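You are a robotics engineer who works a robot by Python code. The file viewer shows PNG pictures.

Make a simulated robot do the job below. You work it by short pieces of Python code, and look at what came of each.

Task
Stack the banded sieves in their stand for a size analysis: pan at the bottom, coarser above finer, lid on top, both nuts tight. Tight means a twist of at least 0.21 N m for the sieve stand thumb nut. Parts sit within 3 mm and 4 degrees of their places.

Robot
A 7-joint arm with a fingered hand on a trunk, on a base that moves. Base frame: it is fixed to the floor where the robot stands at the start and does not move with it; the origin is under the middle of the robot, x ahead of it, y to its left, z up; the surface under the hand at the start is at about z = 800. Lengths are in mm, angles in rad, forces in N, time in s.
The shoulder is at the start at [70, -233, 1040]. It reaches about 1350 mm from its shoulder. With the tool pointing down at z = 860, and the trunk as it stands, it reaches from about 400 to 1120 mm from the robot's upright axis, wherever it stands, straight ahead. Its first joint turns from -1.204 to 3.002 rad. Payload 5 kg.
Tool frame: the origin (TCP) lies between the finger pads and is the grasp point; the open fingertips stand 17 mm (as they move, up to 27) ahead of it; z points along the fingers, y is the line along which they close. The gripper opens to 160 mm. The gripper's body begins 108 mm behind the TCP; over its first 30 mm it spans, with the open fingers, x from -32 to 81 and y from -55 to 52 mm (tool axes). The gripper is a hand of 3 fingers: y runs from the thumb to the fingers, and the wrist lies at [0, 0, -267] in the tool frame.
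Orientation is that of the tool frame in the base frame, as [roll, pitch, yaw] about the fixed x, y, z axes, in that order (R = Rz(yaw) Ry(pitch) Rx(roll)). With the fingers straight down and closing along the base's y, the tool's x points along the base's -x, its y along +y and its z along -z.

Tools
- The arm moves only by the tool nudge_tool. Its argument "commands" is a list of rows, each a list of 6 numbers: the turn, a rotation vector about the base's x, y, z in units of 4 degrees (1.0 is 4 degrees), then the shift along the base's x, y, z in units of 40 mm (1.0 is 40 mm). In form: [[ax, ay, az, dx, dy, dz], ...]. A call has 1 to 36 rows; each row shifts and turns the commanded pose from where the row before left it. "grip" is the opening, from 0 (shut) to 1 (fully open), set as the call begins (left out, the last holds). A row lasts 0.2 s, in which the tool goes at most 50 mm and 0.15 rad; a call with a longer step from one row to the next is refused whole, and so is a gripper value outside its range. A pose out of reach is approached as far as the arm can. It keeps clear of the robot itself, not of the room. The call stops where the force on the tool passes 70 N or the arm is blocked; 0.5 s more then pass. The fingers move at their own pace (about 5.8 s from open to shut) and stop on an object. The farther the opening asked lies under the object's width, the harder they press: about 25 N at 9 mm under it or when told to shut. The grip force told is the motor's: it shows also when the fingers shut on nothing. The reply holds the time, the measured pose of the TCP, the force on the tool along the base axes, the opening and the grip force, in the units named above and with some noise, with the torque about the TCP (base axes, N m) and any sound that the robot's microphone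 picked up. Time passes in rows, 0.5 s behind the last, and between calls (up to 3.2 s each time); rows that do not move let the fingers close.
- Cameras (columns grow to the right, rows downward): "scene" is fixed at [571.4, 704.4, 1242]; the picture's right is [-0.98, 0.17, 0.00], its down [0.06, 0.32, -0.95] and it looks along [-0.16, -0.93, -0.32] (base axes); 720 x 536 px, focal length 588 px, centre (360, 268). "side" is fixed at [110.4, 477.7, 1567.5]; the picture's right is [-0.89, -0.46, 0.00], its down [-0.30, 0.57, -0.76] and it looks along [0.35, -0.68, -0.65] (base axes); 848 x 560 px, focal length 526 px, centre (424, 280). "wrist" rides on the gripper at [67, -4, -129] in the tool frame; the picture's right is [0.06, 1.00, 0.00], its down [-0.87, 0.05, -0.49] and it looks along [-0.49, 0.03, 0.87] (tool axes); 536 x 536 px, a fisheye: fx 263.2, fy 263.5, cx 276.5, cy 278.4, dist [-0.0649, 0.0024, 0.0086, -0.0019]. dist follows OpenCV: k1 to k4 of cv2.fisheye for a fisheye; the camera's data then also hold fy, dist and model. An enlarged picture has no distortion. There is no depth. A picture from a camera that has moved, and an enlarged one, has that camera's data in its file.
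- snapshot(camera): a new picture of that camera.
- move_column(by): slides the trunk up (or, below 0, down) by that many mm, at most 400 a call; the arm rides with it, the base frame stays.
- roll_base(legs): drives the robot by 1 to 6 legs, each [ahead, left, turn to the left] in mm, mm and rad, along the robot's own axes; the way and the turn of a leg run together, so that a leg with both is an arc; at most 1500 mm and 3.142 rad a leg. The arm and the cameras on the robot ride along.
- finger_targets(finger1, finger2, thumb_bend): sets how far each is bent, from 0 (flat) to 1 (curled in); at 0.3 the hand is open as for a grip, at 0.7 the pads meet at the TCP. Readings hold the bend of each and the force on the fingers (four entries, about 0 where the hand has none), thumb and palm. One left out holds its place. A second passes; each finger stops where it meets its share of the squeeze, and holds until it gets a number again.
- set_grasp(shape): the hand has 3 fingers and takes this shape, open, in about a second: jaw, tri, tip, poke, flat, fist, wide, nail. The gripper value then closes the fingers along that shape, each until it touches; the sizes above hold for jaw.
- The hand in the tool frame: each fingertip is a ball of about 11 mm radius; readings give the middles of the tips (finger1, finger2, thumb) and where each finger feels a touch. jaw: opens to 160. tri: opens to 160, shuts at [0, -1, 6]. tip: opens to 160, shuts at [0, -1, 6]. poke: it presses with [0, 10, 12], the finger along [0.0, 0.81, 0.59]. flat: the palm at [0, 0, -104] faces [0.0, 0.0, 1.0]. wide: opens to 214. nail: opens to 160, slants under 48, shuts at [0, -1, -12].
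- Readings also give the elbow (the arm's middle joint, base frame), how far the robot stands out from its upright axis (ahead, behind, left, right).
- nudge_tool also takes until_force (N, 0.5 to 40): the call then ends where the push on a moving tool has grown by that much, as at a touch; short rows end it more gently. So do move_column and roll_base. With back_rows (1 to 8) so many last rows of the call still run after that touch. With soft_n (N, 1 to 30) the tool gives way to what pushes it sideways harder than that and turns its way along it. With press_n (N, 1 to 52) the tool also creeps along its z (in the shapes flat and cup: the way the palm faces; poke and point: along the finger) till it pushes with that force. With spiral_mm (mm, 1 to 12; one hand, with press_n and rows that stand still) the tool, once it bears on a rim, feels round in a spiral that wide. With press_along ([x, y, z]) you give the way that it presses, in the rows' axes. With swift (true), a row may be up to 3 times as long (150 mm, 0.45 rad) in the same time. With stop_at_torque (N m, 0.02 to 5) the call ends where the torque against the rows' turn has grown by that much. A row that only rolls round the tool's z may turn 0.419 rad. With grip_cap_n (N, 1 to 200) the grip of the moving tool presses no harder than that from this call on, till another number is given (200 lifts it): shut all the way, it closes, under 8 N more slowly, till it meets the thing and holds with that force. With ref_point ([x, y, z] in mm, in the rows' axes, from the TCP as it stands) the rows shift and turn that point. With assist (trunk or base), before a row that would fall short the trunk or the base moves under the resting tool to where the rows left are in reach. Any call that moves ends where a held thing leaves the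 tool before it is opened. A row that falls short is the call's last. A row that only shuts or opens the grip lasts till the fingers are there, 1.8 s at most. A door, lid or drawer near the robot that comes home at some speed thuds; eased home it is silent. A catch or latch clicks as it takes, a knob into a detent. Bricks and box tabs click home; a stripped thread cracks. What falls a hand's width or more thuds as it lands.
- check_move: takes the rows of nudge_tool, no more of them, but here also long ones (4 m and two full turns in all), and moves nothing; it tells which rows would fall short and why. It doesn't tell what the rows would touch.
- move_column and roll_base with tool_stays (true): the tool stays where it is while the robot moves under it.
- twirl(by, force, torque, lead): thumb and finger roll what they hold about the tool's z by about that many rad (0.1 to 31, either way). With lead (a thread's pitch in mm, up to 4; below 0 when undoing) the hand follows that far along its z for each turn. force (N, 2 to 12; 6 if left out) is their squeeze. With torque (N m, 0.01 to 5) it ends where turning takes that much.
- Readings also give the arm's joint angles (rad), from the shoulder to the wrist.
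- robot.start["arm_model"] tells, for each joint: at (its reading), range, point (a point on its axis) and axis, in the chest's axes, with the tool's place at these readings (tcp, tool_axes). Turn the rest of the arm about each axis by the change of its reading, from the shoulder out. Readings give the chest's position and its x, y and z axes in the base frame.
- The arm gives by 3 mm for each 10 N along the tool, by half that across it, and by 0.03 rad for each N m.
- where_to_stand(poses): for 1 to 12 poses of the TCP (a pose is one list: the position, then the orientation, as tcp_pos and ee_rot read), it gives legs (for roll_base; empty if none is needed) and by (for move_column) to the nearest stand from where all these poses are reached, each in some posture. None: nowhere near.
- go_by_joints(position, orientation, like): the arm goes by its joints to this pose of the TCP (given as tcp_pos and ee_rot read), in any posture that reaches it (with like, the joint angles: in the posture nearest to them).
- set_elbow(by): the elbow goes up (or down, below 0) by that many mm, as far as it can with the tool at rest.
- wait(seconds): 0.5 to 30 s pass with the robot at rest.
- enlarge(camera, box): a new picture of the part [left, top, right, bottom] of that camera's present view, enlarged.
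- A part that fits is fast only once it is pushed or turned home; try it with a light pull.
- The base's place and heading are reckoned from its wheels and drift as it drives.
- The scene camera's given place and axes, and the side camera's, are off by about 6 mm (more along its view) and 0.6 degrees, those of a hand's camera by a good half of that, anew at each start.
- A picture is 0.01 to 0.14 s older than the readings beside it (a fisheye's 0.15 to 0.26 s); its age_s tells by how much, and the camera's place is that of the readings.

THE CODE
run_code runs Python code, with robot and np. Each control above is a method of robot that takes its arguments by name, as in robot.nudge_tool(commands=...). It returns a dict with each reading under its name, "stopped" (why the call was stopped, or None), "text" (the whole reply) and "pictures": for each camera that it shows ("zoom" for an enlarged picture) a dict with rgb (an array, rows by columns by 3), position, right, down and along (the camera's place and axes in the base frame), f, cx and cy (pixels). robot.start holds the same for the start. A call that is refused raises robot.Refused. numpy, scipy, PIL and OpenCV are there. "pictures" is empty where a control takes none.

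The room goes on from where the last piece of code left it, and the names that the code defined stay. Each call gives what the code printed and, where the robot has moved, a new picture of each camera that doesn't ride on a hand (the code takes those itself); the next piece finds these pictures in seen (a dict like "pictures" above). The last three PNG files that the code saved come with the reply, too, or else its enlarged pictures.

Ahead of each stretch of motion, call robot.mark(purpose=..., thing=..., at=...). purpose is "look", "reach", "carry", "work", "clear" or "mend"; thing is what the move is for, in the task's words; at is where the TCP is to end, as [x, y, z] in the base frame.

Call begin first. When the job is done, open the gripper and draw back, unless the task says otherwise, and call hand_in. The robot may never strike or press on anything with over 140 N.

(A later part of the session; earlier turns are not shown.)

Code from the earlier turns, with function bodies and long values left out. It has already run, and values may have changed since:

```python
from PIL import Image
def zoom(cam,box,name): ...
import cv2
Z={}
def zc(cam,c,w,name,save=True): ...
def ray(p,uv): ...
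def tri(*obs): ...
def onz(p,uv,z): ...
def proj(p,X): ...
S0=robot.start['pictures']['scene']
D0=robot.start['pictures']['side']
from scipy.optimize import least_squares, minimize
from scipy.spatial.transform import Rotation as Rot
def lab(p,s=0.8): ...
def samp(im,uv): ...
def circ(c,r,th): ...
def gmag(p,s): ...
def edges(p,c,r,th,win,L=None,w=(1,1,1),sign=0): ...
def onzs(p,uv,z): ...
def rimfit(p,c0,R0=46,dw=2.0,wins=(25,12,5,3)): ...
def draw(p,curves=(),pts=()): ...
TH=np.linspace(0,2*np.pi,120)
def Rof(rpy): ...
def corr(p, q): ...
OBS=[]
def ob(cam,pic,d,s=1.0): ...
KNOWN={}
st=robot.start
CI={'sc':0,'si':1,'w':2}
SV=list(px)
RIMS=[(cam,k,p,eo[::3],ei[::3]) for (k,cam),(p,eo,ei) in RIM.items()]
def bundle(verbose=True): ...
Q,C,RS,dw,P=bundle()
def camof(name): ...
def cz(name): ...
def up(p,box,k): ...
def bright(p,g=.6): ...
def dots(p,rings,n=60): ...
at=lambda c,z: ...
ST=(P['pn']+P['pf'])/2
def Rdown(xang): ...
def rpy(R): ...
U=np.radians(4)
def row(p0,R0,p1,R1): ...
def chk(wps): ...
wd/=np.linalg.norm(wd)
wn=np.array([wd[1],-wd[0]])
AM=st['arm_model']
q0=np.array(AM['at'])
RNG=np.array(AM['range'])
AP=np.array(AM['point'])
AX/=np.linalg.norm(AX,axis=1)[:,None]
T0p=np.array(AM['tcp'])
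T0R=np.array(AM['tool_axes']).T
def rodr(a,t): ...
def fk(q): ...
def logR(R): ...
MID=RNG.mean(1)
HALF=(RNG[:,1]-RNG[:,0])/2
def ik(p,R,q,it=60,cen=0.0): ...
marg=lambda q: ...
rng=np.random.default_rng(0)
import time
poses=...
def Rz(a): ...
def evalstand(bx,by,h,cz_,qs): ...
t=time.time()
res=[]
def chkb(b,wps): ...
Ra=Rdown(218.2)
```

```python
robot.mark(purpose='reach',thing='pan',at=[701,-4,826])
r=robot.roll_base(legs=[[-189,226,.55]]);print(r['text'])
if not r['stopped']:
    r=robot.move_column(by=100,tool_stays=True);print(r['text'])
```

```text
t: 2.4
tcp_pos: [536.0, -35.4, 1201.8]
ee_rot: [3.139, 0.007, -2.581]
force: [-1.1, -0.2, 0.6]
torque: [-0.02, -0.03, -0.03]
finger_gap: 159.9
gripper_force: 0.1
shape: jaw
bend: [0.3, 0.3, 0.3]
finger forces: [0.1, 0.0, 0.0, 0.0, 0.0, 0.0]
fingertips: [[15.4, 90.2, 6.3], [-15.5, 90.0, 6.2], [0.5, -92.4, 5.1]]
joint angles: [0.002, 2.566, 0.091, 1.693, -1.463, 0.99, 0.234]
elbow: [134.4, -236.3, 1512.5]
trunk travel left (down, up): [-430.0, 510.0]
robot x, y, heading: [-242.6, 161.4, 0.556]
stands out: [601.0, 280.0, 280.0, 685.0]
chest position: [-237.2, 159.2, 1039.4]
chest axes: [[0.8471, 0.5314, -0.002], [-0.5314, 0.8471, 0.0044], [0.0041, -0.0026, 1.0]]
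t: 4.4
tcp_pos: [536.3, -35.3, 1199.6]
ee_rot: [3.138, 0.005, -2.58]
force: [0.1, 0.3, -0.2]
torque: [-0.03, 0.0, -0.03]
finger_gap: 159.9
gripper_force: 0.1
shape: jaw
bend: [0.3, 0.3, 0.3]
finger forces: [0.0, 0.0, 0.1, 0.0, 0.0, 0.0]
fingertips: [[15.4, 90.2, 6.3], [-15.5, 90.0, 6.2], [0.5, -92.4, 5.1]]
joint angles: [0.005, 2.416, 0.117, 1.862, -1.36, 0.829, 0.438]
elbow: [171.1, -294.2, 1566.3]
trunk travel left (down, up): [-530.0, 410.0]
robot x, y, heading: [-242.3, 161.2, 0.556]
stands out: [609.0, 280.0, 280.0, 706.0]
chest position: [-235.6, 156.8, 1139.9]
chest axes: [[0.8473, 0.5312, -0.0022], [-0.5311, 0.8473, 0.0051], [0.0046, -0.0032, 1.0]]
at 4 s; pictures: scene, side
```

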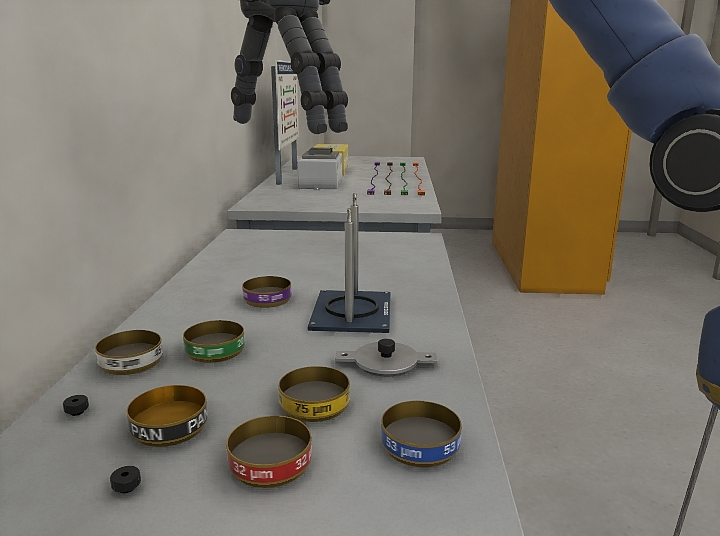

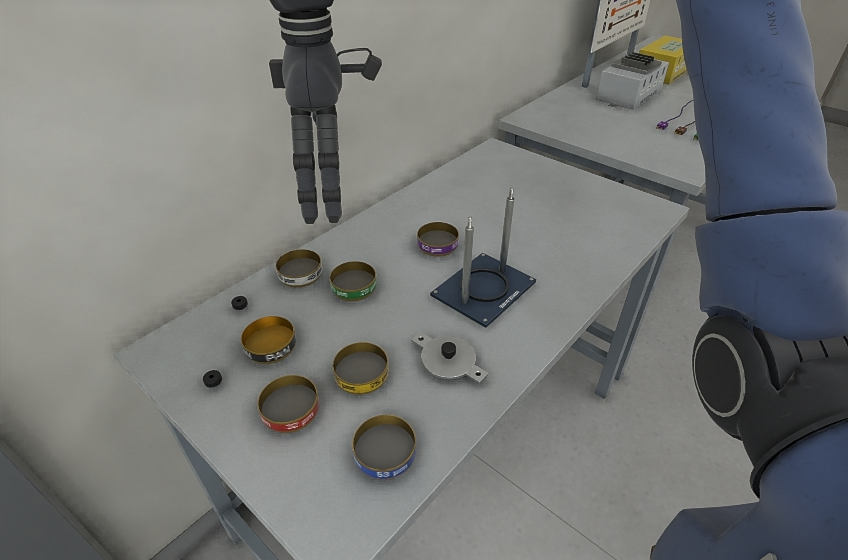

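```python
last=r
def tips(r): return np.array(r['tcp_pos'])+np.array(r['fingertips'])@Rof(r['ee_rot']).T
zc('scene',[290,95],150,'hand_sc1',False);zc('side',[322,150],260,'hand_si1',False)
def drawtips(name,r,rad=11):
    p=bright(cz(name));im=p['rgb'].copy()
    for t in tips(r):
        u=proj(p,t);d=np.linalg.norm(t-p['position']);v=(t-p['position'])/d
        a=np.cross(v,[0,0,1.]);a/=np.linalg.norm(a);b=np.cross(v,a)
        for th in np.linspace(0,6.28,24):
            w=proj(p,t+rad*(np.cos(th)*a+np.sin(th)*b));cv2.circle(im,(int(w[0]),int(w[1])),1,(0,255,0),-1)
        print(name,u)
    return im
Image.fromarray(np.hstack([drawtips('hand_sc1',r),drawtips('hand_si1',r)[:536]])).save('a.png')
W1=robot.snapshot(camera='wrist')['pictures']['wrist'];Image.fromarray(W1['rgb']).resize((1072,1072),Image.LANCZOS).save('w.png')
zc('side',[322,70],200,'hb_si1')
r1=r
```

```text
hand_sc1 [594.42 411.92]
hand_sc1 [491.52 418.1 ]
hand_sc1 [127.5  370.21]
hand_si1 [454.39 497.62]
hand_si1 [374.82 500.69]
hand_si1 [442.99 283.49]
at 4 s; pictures: a.png, w.png, hb_si1.png
```

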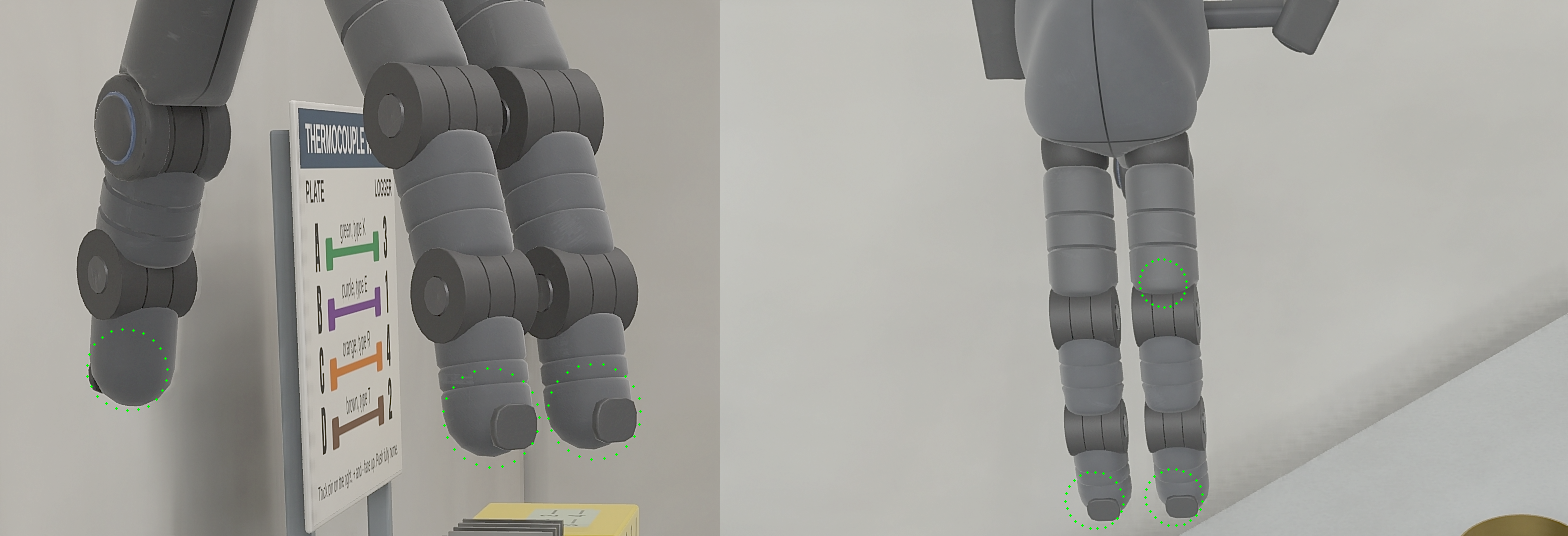

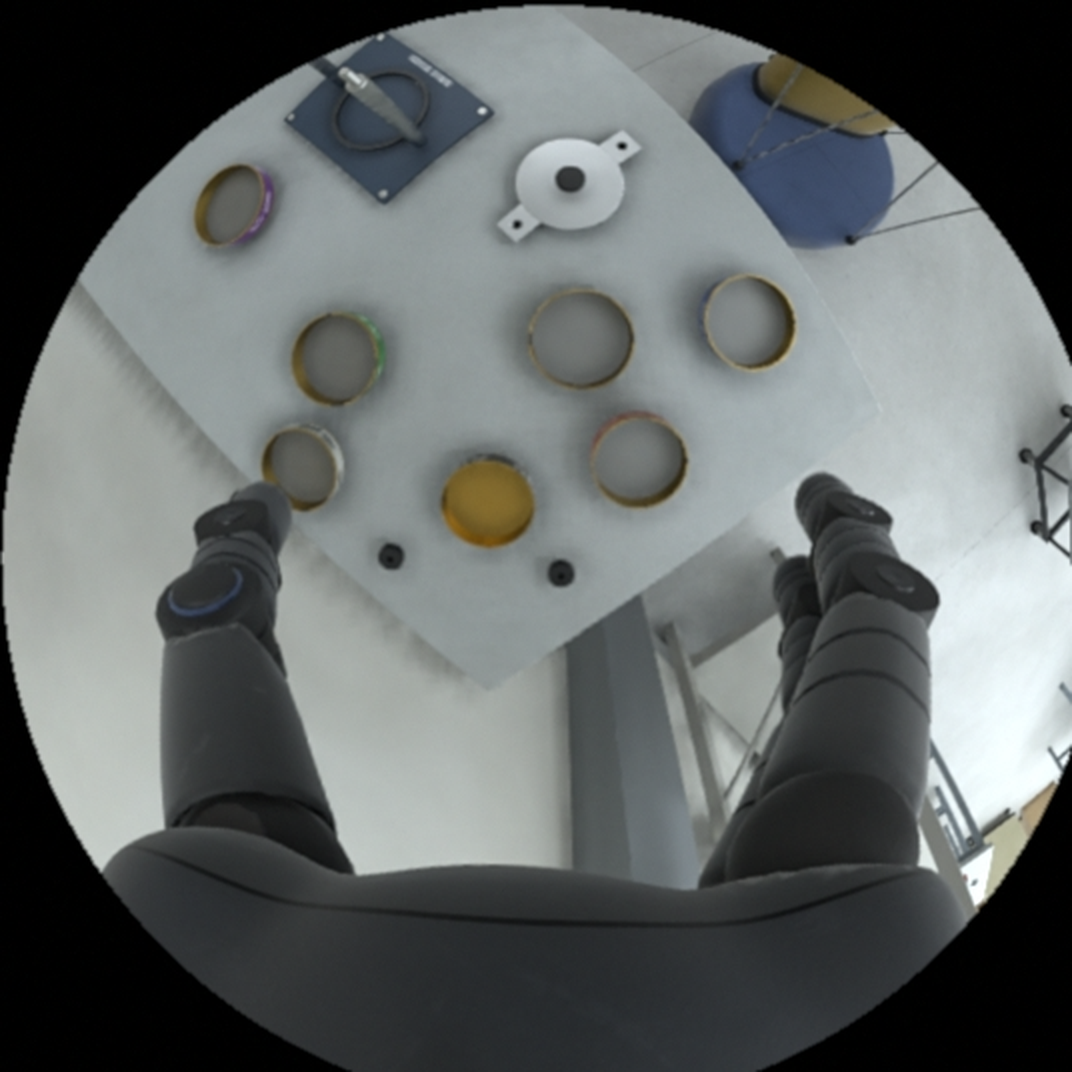

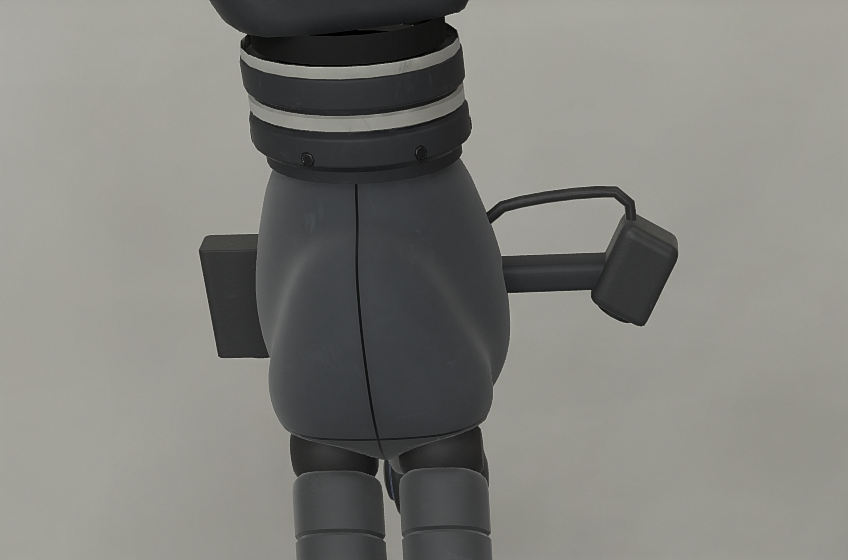

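```python
def fproj(p,X):
    v=np.asarray(X,float)-p['position'];x,y,z=v@p['right'],v@p['down'],v@p['along']
    rr=np.hypot(x,y);th=np.arctan2(rr,z);k=p['dist'];td=th*(1+k[0]*th**2+k[1]*th**4+k[2]*th**6+k[3]*th**8)
    return np.stack([p['cx']+p['f']*td*x/rr,p['cy']+p['fy']*td*y/rr],-1)
def zw(Wp,X,rad,name,save=False):
    u=fproj(Wp,circ(X,rad,TH));c=(u.min(0)+u.max(0))/2;w=max((u.max(0)-u.min(0)).max(),40)
    return zc('wrist',c,w,name,save)
ims=[]
for n,X,rad in (('nA',P['nA'],40),('nB',P['nB'],40),('lid',at(P['kn'],815),95),('base',at(ST,812),120)):
    p=zw(W1,X,rad,n+'_w1');ims.append(bright(p,.7)['rgb']);print(n,p['f'])
Image.fromarray(np.vstack([np.hstack(ims[:2]),np.hstack(ims[2:])])).save('a.png')
def ridgefit(p,c0,Rm=49.2,wins=(22,10,5),freez=False,th=None):
    # the rim's top face is a bright brass line
    L=lab(p,1.2);im=L[...,2]+.3*L[...,0];c=np.array(c0,float)
    if th is None: th=np.linspace(0,2*np.pi,120,endpoint=False)
    R=Rm
    for win in wins:
        uv=proj(p,circ(c,R,th));n=proj(p,circ(c,R+1,th))-uv;sc=np.linalg.norm(n,axis=1);n/=sc[:,None]
        s=np.arange(-win,win+.01,.25);o=np.maximum(1.6*sc,3)
        g=lambda d:samp(im,uv[:,None]+(s[None,:]+d[:,None])[...,None]*n[:,None])
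        m=g(0*o);G=np.minimum(m-g(o),m-g(-o));i=G.argmax(1);pts=uv+s[i][:,None]*n
        ok=(G.max(1)>2)&(i>0)&(i<len(s)-1);pts=pts[ok];X=onzs(p,pts,c[2])
        f=lambda q:np.linalg.norm(X[:,:2]-q[:2],axis=1)-q[2]
        so=least_squares(f,[c[0],c[1],R],loss='cauchy',f_scale=.3);c[:2]=so.x[:2];R=so.x[2]
    return c,R,pts[np.abs(f(so.x))<.7]
ims=[];WR=[]
for k in ('pan','s20','s32','s53','s63','s75'):
    p=zw(W1,C[k],65,k+'_w1');pc=cz(k+'_w1');c,R,pts=ridgefit(pc,C[k]);print(k,c-C[k],R,len(pts));WR.append((k,p,pts))
    ims.append(draw(pc,[],[pts]))
Image.fromarray(np.vstack([np.hstack(ims[:3]),np.hstack(ims[3:])])).save('b.png')
zc('side',[322,205],110,'hand_si1b')
```

```text
nA 1999.6
nB 1999.6
lid 629.1
base 266.8
pan [-5.    3.84  0.  ] 50.36977320885383 31
s20 [3.98 6.23 0.  ] 49.20238401745416 120
s32 [2.36 5.2  0.  ] 49.15367222465611 120
s53 [2.61 4.09 0.  ] 48.98007943663238 120
s63 [5.34 5.97 0.  ] 48.85865586525535 88
s75 [3.13 5.16 0.  ] 49.161372792737865 120
at 4 s; pictures: a.png, b.png, hand_si1b.png
```

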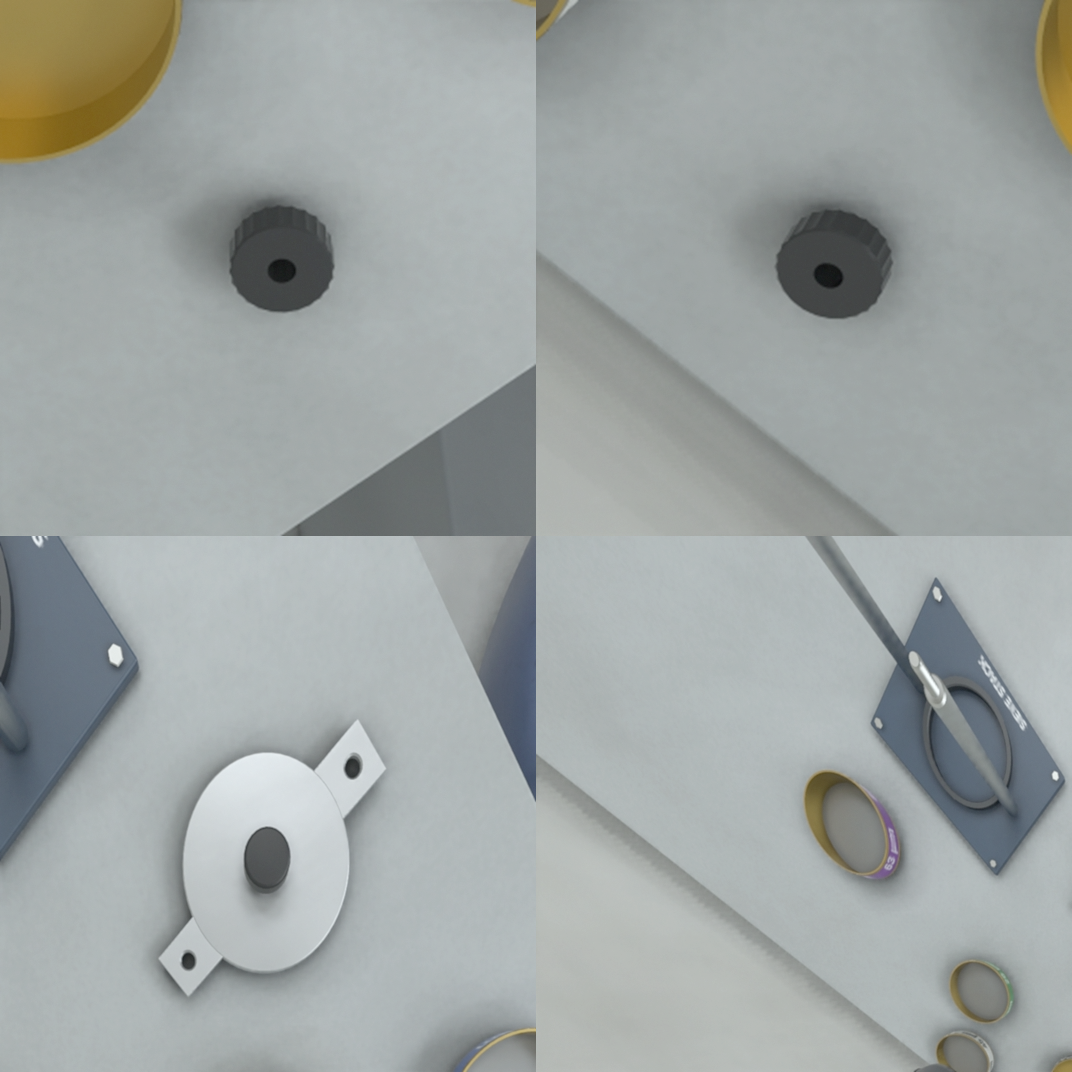

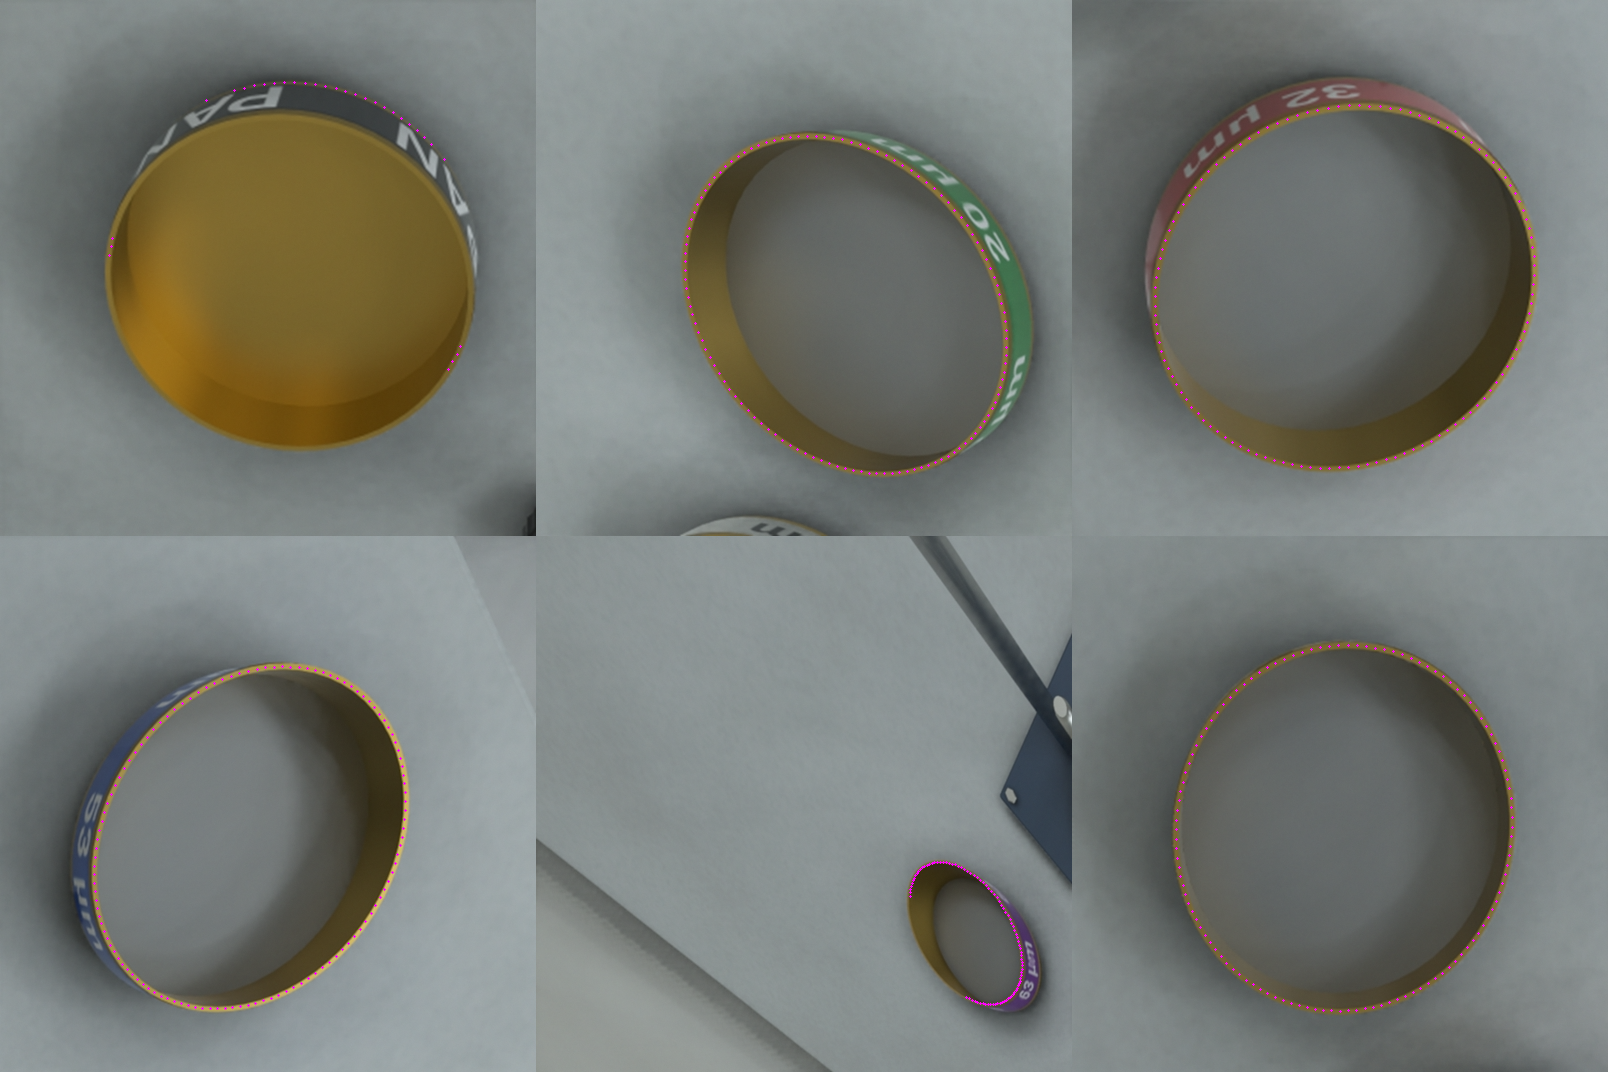

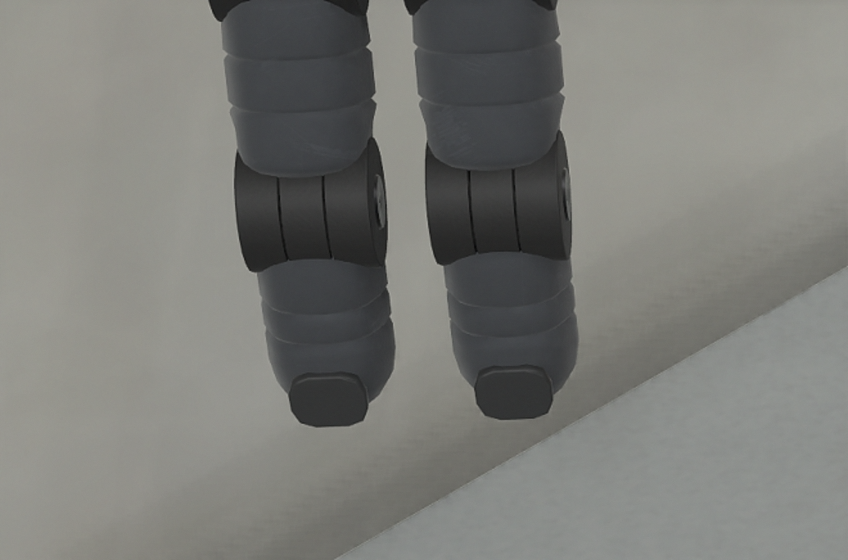

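```python
ob('w','nA_w1',dict(nA=(282,271)),1);ob('w','nB_w1',dict(nB=(828.5-536,276)),1)
ob('w','lid_w1',dict(h1=(188.5,959.5-536),h2=(353,766-536),kn=(267,858-536),b4=(115.5,655.5-536)),1)
ob('w','base_w1',dict(b1=(878-536,723-536),b2=(937.5-536,594-536),b3=(993-536,863.5-536),b4=(1055.5-536,776-536),pn=(914-536,659-536)),1)
for n,t in zip(('f1_1','f2_1','th_1'),tips(r1)):KNOWN[n]=t
ob('sc','hand_sc1',dict(f1_1=(591,404),f2_1=(489,411),th_1=(133,365)),2.5)
ob('si','hand_si1b',dict(f1_1=(515,345),f2_1=(331,352)),4)
POSE={0:np.array(st['tcp_pos']),1:np.array(r1['tcp_pos'])}
RID=[(1,k,p,pts[::5]) for k,p,pts in WR if k!='pan']
import re
def moved(p,c,g):
    R=Rot.from_rotvec(g[3:]).as_matrix();o=dict(p);o['position']=c+g[:3]+R@(p['position']-c)
    for a in('right','down','along'):o[a]=R@p[a]
    return o
def bundle(verbose=True):
    names=sorted({o[2] for o in OBS if o[2] not in KNOWN});G=sorted(POSE);n0=35+3*len(names)
    x0=np.r_[Q.ravel(),np.concatenate([C[k][:2] for k in SV]),C['pan'][2],50,1.6,np.concatenate([P[n] for n in names]),np.zeros(6*len(G))]
    def unpack(x):
        Q=x[:18].reshape(3,6);C={k:np.r_[x[18+2*i:20+2*i],x[32]] for i,k in enumerate(SV)}
        P=dict(zip(names,x[35:n0].reshape(-1,3)));g=dict(zip(G,x[n0:].reshape(-1,6)))
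        for n,X in KNOWN.items():
            j=int(n.split('_')[1]);P[n]=POSE[j]+g[j][:3]+(X-POSE[j])+np.cross(g[j][3:],X-POSE[j])
        return Q,C,x[33],x[34],P,g
    def f(x,show=False):
        Q,C,R,dw,P,g=unpack(x);r=[]
        for i in range(3):
            s=.6 if i==2 else 1.2
            r+=[Q[i,:3]/(np.array([4,4,7])*s),Q[i,3:]/(np.radians(.45)*s)]
        for j in G:r.append(g[j]/np.array([6,6,.5,.002,.002,.008] if j==0 else [.5,.5,.5,.002,.002,.002]))
        cp={}
        for cam,pic,n,uv,s in OBS:
            if pic not in cp:
                cp[pic]=corr(Z[pic],Q[CI[cam]])
                if cam=='w':j=int(re.search(r'_w(\d+)',pic).group(1));cp[pic]=moved(cp[pic],POSE[j],g[j])
            e=proj(cp[pic],P[n])-uv;r.append(e/s)
            if show and np.abs(e/s).max()>1.3: print(pic,n,e)
        for cam,k,p,eo,ei in RIMS:
            pc=corr(p,Q[CI[cam]])
            for e,rr in((eo,R),(ei,R-dw)): r.append((np.linalg.norm(onzs(pc,e,C[k][2])[:,:2]-C[k][:2],axis=1)-rr)/.6)
        for j,k,p,e in RID:
            pc=moved(corr(p,Q[2]),POSE[j],g[j]);rr=np.linalg.norm(onzs(pc,e,C[k][2])[:,:2]-C[k][:2],axis=1)-(R-dw/2);r.append(rr/.7)
            if show:print('ridge',j,k,round(rr.std(),2),round(rr.mean(),2))
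        r.append(np.array([P['b1'][2]-P['b2'][2],P['b1'][2]-P['b3'][2],P['b1'][2]-P['b4'][2],P['pn'][2]-P['pf'][2],P['h1'][2]-P['h2'][2],P['nA'][2]-P['nB'][2]])/.1)
        r.append(((P['b1']+P['b2']+P['b3']+P['b4'])/4-(P['pn']+P['pf'])/2)[:2]/.1)
        return np.concatenate(r)
    s=least_squares(f,x0,loss='soft_l1',f_scale=2,x_scale='jac',max_nfev=25)
    f(s.x,verbose);o=unpack(s.x)
    sd=np.sqrt(np.diag(np.linalg.inv(s.jac.T@s.jac)))
    if verbose:
        print('cost',s.cost,'R',o[2],'dw',o[3],'sd',sd[18:35],'wrist sd',sd[12:15])
        for i in range(3):print(o[0][i,:3],np.degrees(o[0][i,3:]))
        for j in G:print('pose',j,o[5][j][:3],o[5][j][3:]*1000)
        for k in SV:print(k,o[1][k])
        for k in names:print(k,o[4][k])
    return o[:5]
Q,C,RS,dw,P=bundle();ST=(P['pn']+P['pf'])/2;print('ST',ST)
ims=[]
for n,t in zip(('f1','f2','th'),tips(r1)):
    zw(W1,t,22,n+'_w1');ims.append(drawtips(n+'_w1',r1))
Image.fromarray(np.hstack(ims)).save('a.png')
```

```text
hand_si0 th_0 [ 0.6  -4.02]
ridge 1 s20 0.14 0.04
ridge 1 s32 0.09 0.04
ridge 1 s53 0.07 -0.09
ridge 1 s63 0.22 -0.25
ridge 1 s75 0.08 0.05
cost 25.744753500092283 R 50.133308107721504 dw 1.600166440159305 sd [1.19 1.04 1.08 1.69 0.77 0.91 1.58 1.81 0.88 0.97 1.38 2.68 0.61 0.87 1.96 0.27 0.11] wrist sd [0.88 0.64 0.93]
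[  1.46  -2.87 -15.58] [ 0.45  0.18 -0.13]
[ 2.07  4.24 -6.04] [-0.13 -0.48 -0.  ]
[ 2.53  1.65 -2.36] [-0.16 -0.19  0.  ]
pose 0 [ 3.39  3.43 -0.53] [-0.77 -1.02  4.22]
pose 1 [ 0.03 -0.08  0.5 ] [ 0.26  0.98 -0.92]
pan [702.67   3.22 832.97]
s20 [ 654.83 -219.7   832.97]
s32 [572.12 104.56 832.97]
s45 [ 788.28 -200.68  832.97]
s53 [382.74 100.14 832.97]
s63 [ 560.29 -444.7   832.97]
s75 [505.37 -19.41 832.97]
b1 [ 441.69 -445.84  811.12]
b2 [ 312.65 -414.73  811.12]
b3 [ 482.15 -277.99  811.12]
b4 [ 353.29 -246.97  811.11]
h1 [ 444.34 -139.67  812.76]
h2 [ 310.99 -110.6   812.75]
kn [ 377.52 -124.71  836.33]
nA [735.02 122.84 818.12]
nB [833.83 -54.28 818.11]
pf [ 381.45 -412.37 1023.56]
pn [ 413.45 -280.43 1023.57]
ST [ 397.45 -346.4  1023.56]
f1_w1 [217.   275.21]
f1_w1 [118.4  532.75]
f1_w1 [-1586.43   314.97]
f2_w1 [346.32 -72.85]
f2_w1 [223.59 247.67]
f2_w1 [-1898.16   -23.37]
th_w1 [2098.22  230.13]
th_w1 [1998.9   489.53]
th_w1 [281.69 270.17]
at 4 s; pictures: a.png
```

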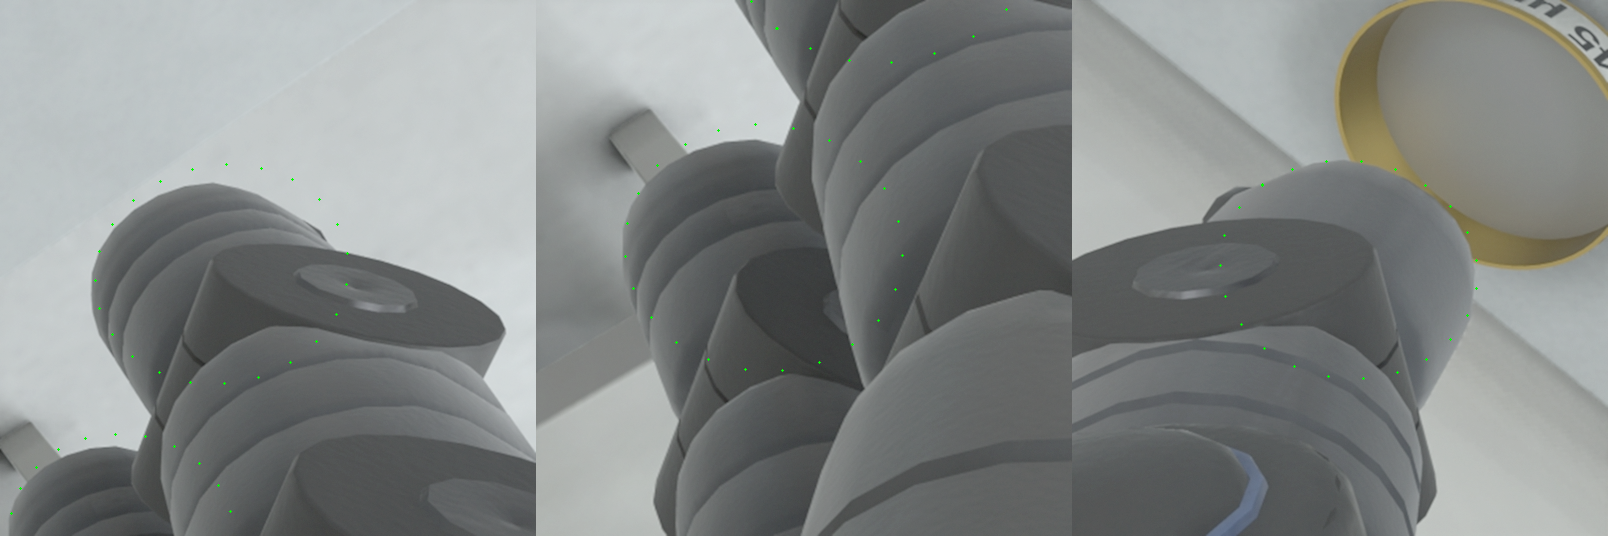

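```python
from scipy.spatial.transform import Slerp
PA=np.degrees(np.arctan2(*(P['pn']-P['pf'])[[1,0]]));print('posts line',PA)
YAW=PA+180-38
def pose(): return np.array(last['tcp_pos'],float),Rof(last['ee_rot'])
def plan(wps,R1=None,vmax=44,acc=14,rad=60,rspan=(0,1),start=None):
    p0,R0=start if start is not None else pose()
    W=[p0]+[np.array(w,float) for w in wps];pts=[W[0]]
    for i in range(1,len(W)-1):
        a,b,c=W[i-1],W[i],W[i+1];la,lc=np.linalg.norm(b-a),np.linalg.norm(c-b)
        rr=rad[i-1] if hasattr(rad,'__len__') else rad
        A=b+(a-b)*min(rr/la,1 if i==1 else .5);B=b+(c-b)*min(rr/lc,1 if i==len(W)-2 else .5)
        for t in np.linspace(0,1,15):pts.append((1-t)**2*A+2*t*(1-t)*b+t*t*B)
    pts.append(W[-1]);pts=np.array(pts);s=np.r_[0,np.cumsum(np.linalg.norm(np.diff(pts,axis=0),axis=1)+1e-9)];L=s[-1]
    rv=logR(R1@R0.T) if R1 is not None else np.zeros(3)
    for n in range(1,200):
        k=np.arange(n);v=np.minimum(vmax,acc*np.minimum(k+.7,n-k-.3))
        if v.sum()<L:continue
        u=np.r_[0,np.cumsum(v)]/v.sum();w=np.clip((u-rspan[0])/(rspan[1]-rspan[0]),0,1)
        if np.diff(w).max()*np.linalg.norm(rv)<.145:break
    X=np.stack([np.interp(u*L,s,pts[:,i]) for i in range(3)],1)
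    return np.c_[np.outer(np.diff(w),rv)/U,np.diff(X,axis=0)/40].tolist()
def brief(r):
    print('|'.join(l for l in r['text'].split('\n') if not l.startswith(('elbow','trunk travel','robot x','stands out','chest','shape','bend'))))
def nud(rows,**kw):
    global last
    last=robot.nudge_tool(commands=rows,**kw);brief(last);return last
Z6=[0.]*6
def tilt(R): return np.degrees(R[:2,2])
robot.mark(purpose='reach',thing='pan',at=list(at(C['pan'],836)))
rows=plan([at(C['pan'],960),at(C['pan'],875)],Rdown(YAW));print(len(rows))
r=nud(rows,grip=.8);print(r['pictures'].keys())
def wsnap(save='w.png'):
    W=robot.snapshot(camera='wrist')['pictures']['wrist']
    if save:Image.fromarray(W['rgb']).resize((1072,1072),Image.LANCZOS).save(save)
    return W
W2=wsnap();r2=r
u=proj(S0,r['tcp_pos']);zc('scene',u,160,'hand_sc2',False);u=proj(D0,r['tcp_pos']);zc('side',u,160,'hand_si2',False)
Image.fromarray(np.hstack([drawtips('hand_sc2',r),drawtips('hand_si2',r)[:536]])).save('a.png')
```

```text
posts line 76.3702065460245
12
t: 7.9|tcp_pos: [701.4, 4.1, 877.8]|ee_rot: [-3.137, 0.001, -2.476]|force: [0.3, -0.5, 0.3]|torque: [0.0, 0.02, -0.02]|finger_gap: 126.4|gripper_force: 0.1|finger forces: [0.0, 0.1, 0.1, 0.0, 0.0, 0.1]|fingertips: [[14.8, 73.5, 5.5], [-15.2, 74.5, 5.8], [-0.6, -75.3, 3.9]]|joint angles: [-0.597, 2.295, 0.175, 1.698, -0.946, 0.497, 0.48]|joints allow a turn about the tool's z of: [2.618, -3.665]
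dict_keys([])
hand_sc2 [556.37 375.29]
hand_sc2 [463.18 420.64]
hand_sc2 [230.35 219.5 ]
hand_si2 [488.82 417.29]
hand_si2 [397.09 432.43]
hand_si2 [461.07 127.24]
at 8 s; pictures: scene, side, w.png, a.png
```

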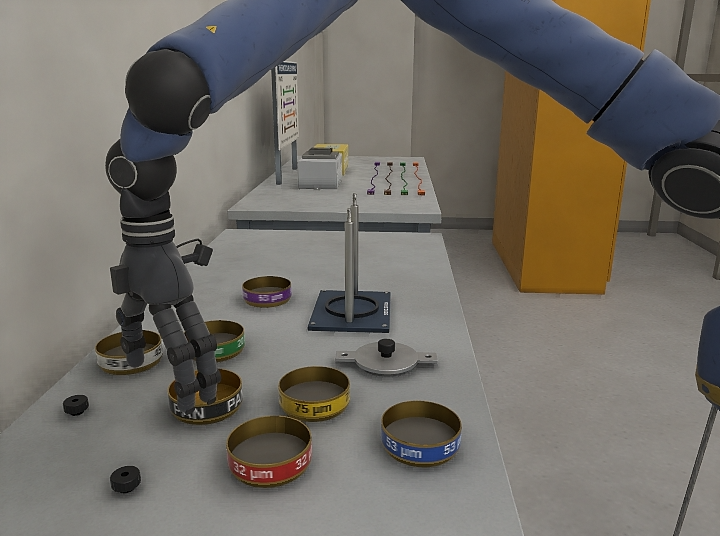

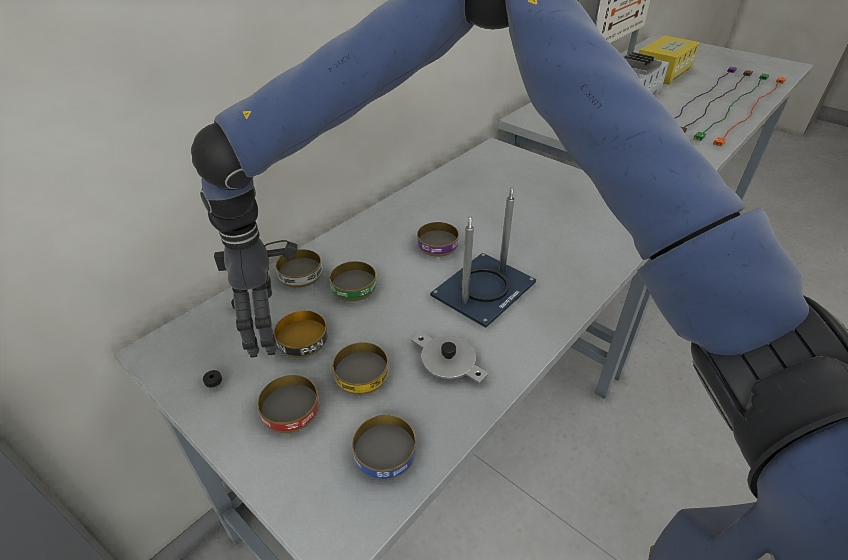

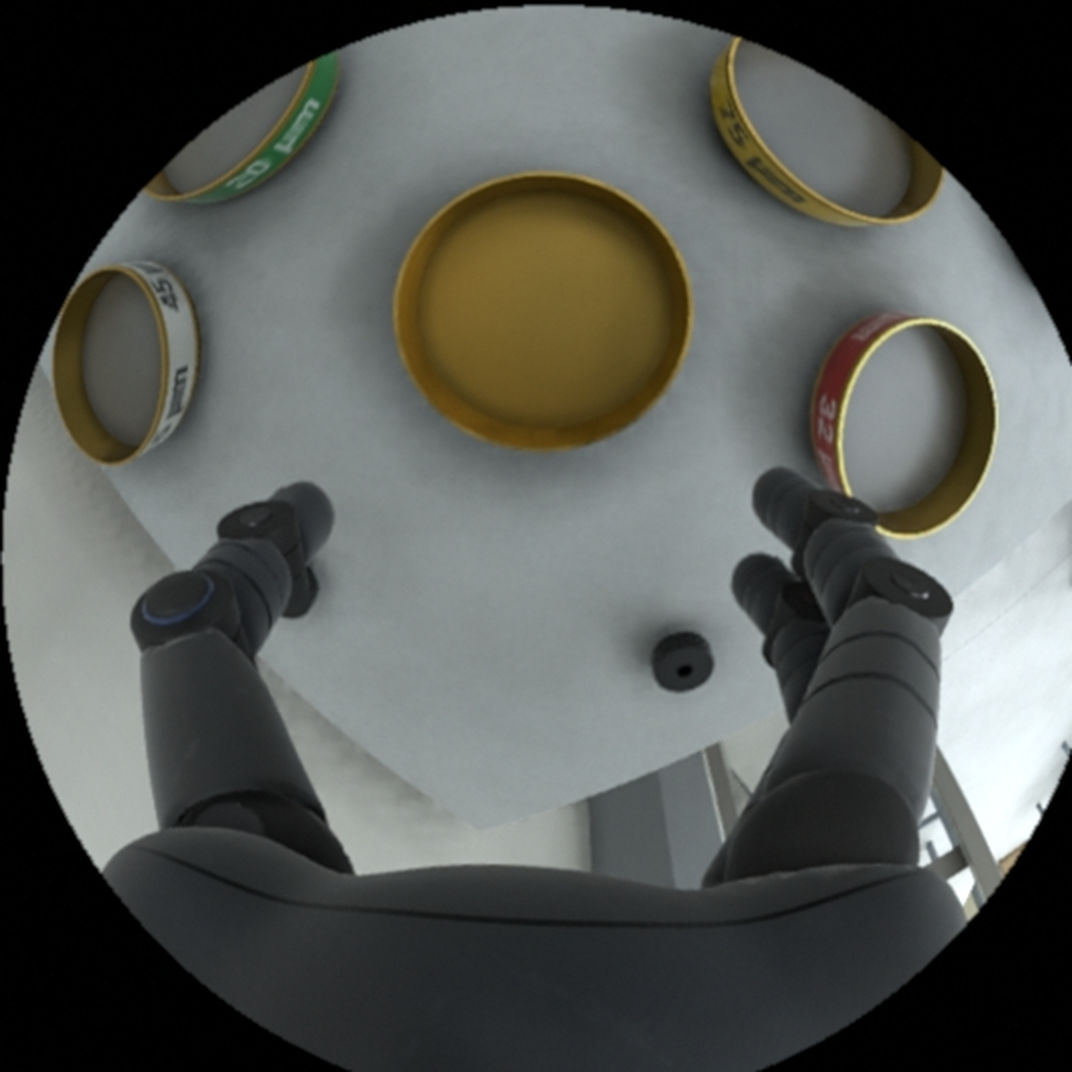

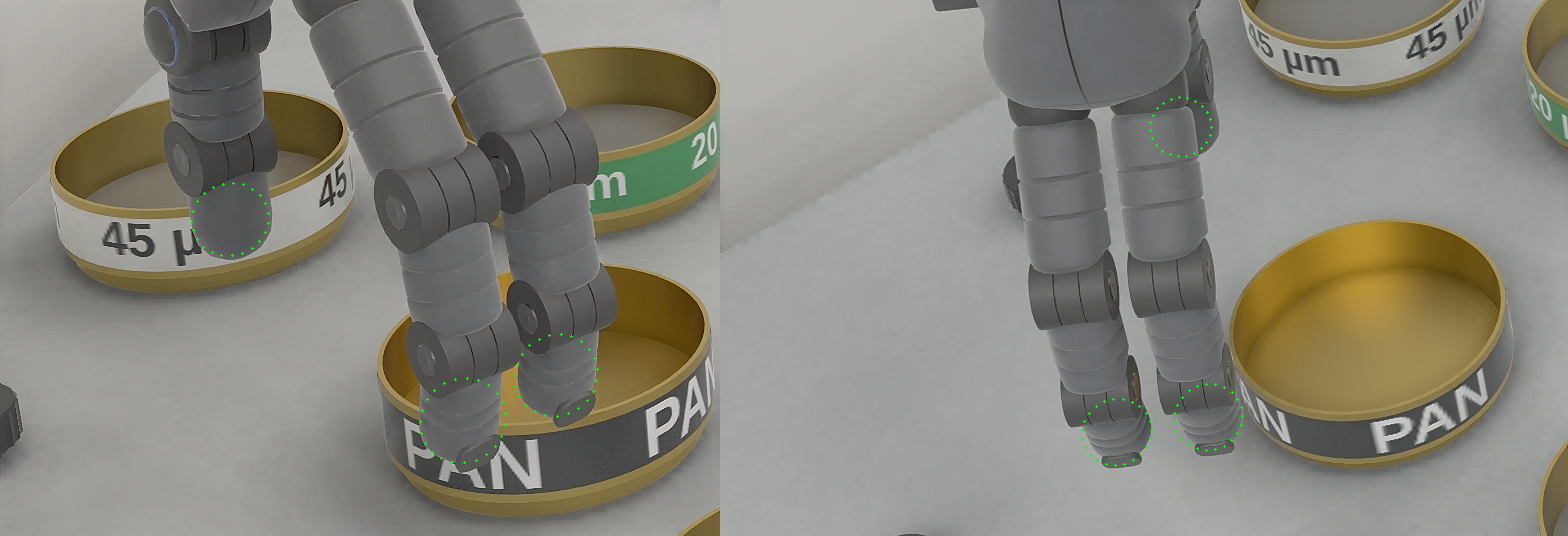

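```python
def locate(k,c0=None,z=None,show=False):
    c0=C[k] if c0 is None else c0;out=[];ims=[]
    for cam,P0,i,w in(('scene',S0,0,120),('side',D0,1,140)):
        nm='tmp_'+cam[:2];zc(cam,proj(corr(P0,Q[i]),c0)+[0,6],w,nm,False);p=cz(nm)
        try:
            c,R,eo,ei,m=rimfit(p,c0,50,1.6,wins=(20,10,5,3));out.append((c,round(R,2),len(eo)+len(ei)));ims.append(draw(p,[circ(c,R,TH)],[eo,ei])[:536])
        except Exception as e: out.append((c0*np.nan,0,0))
    if show:Image.fromarray(np.hstack(ims)).save('loc.png')
    return out
g=tri((corr(S0,Q[0]),(205,386)),(corr(D0,Q[1]),(301,328)))[0];print(g)
print('pan',locate('pan',at(g,C['pan'][2]),show=True))
for k in SV[1:]:print(k,[(o[0][:2]-C[k][:2],o[1],o[2]) for o in locate(k)])
def outerfit(p,c0,wins=(25,10,4),th=None,R=50):
    L=lab(p);c=np.array(c0,float)
    if th is None: th=np.linspace(0,2*np.pi,120,endpoint=False)
    for win in wins:
        e=edges(p,c,R,th,win,L,(0,0,1),-1);X=onzs(p,e,c[2]);f=lambda q:np.linalg.norm(X[:,:2]-q[:2],axis=1)-q[2]
        so=least_squares(f,[c[0],c[1],R],loss='cauchy',f_scale=.3);c[:2]=so.x[:2];R=so.x[2]
    return c,R,e[np.abs(f(so.x))<.6]
zw(W2,at(g,833),58,'pan_w2');c,R,e=outerfit(cz('pan_w2'),at(g,C['pan'][2]));print('wrist',c,R,len(e));panE=e
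a=draw(cz('pan_w2'),[],[e])
zw(W2,P['nA'],30,'nA_w2');b=bright(Z['nA_w2'])['rgb'];print(proj(cz('nA_w2'),P['nA']))
zw(W2,C['s32'],56,'s32_w2');c2,R2,e2=ridgefit(cz('s32_w2'),C['s32']);print(c2-C['s32'],R2,len(e2))
zw(W2,C['s45'],52,'s45_w2');c3,R3,e3=ridgefit(cz('s45_w2'),C['s45'],wins=(10,5));print(c3-C['s45'],R3,len(e3))
Image.fromarray(np.vstack([np.hstack([a,b]),np.hstack([draw(cz('s32_w2'),[],[e2]),draw(cz('s45_w2'),[],[e3])])])).save('a.png')
```

```text
[657.36 -41.15 830.78]
pan [(array([656.52, -38.51, 832.97]), np.float64(50.15), 116), (array([656.43, -38.57, 832.97]), np.float64(50.14), 179)]
s20 [(array([-0.08,  0.05]), np.float64(50.11), 110), (array([-0.03, -0.1 ]), np.float64(50.15), 180)]
s32 [(array([-0.02,  0.01]), np.float64(50.15), 180), (array([-0.05, -0.07]), np.float64(50.11), 180)]
s45 [(array([-0.02,  0.01]), np.float64(50.15), 144), (array([-0.01, -0.11]), np.float64(50.14), 158)]
s53 [(array([-0.03,  0.03]), np.float64(50.13), 180), (array([-0.02, -0.06]), np.float64(50.13), 180)]
s63 [(array([-0.05,  0.1 ]), np.float64(50.11), 177), (array([-0.04, -0.09]), np.float64(50.15), 180)]
s75 [(array([-0.02, -0.02]), np.float64(50.14), 180), (array([-0.02, -0.07]), np.float64(50.15), 180)]
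wrist [656.79 -37.77 832.97] 50.951613438349725 120
[236.77 240.52]
[-1.27  2.75  0.  ] 50.12899888638155 112
[ 1.91 -0.93  0.  ] 50.0962024571786 117
at 8 s; pictures: loc.png, a.png
```

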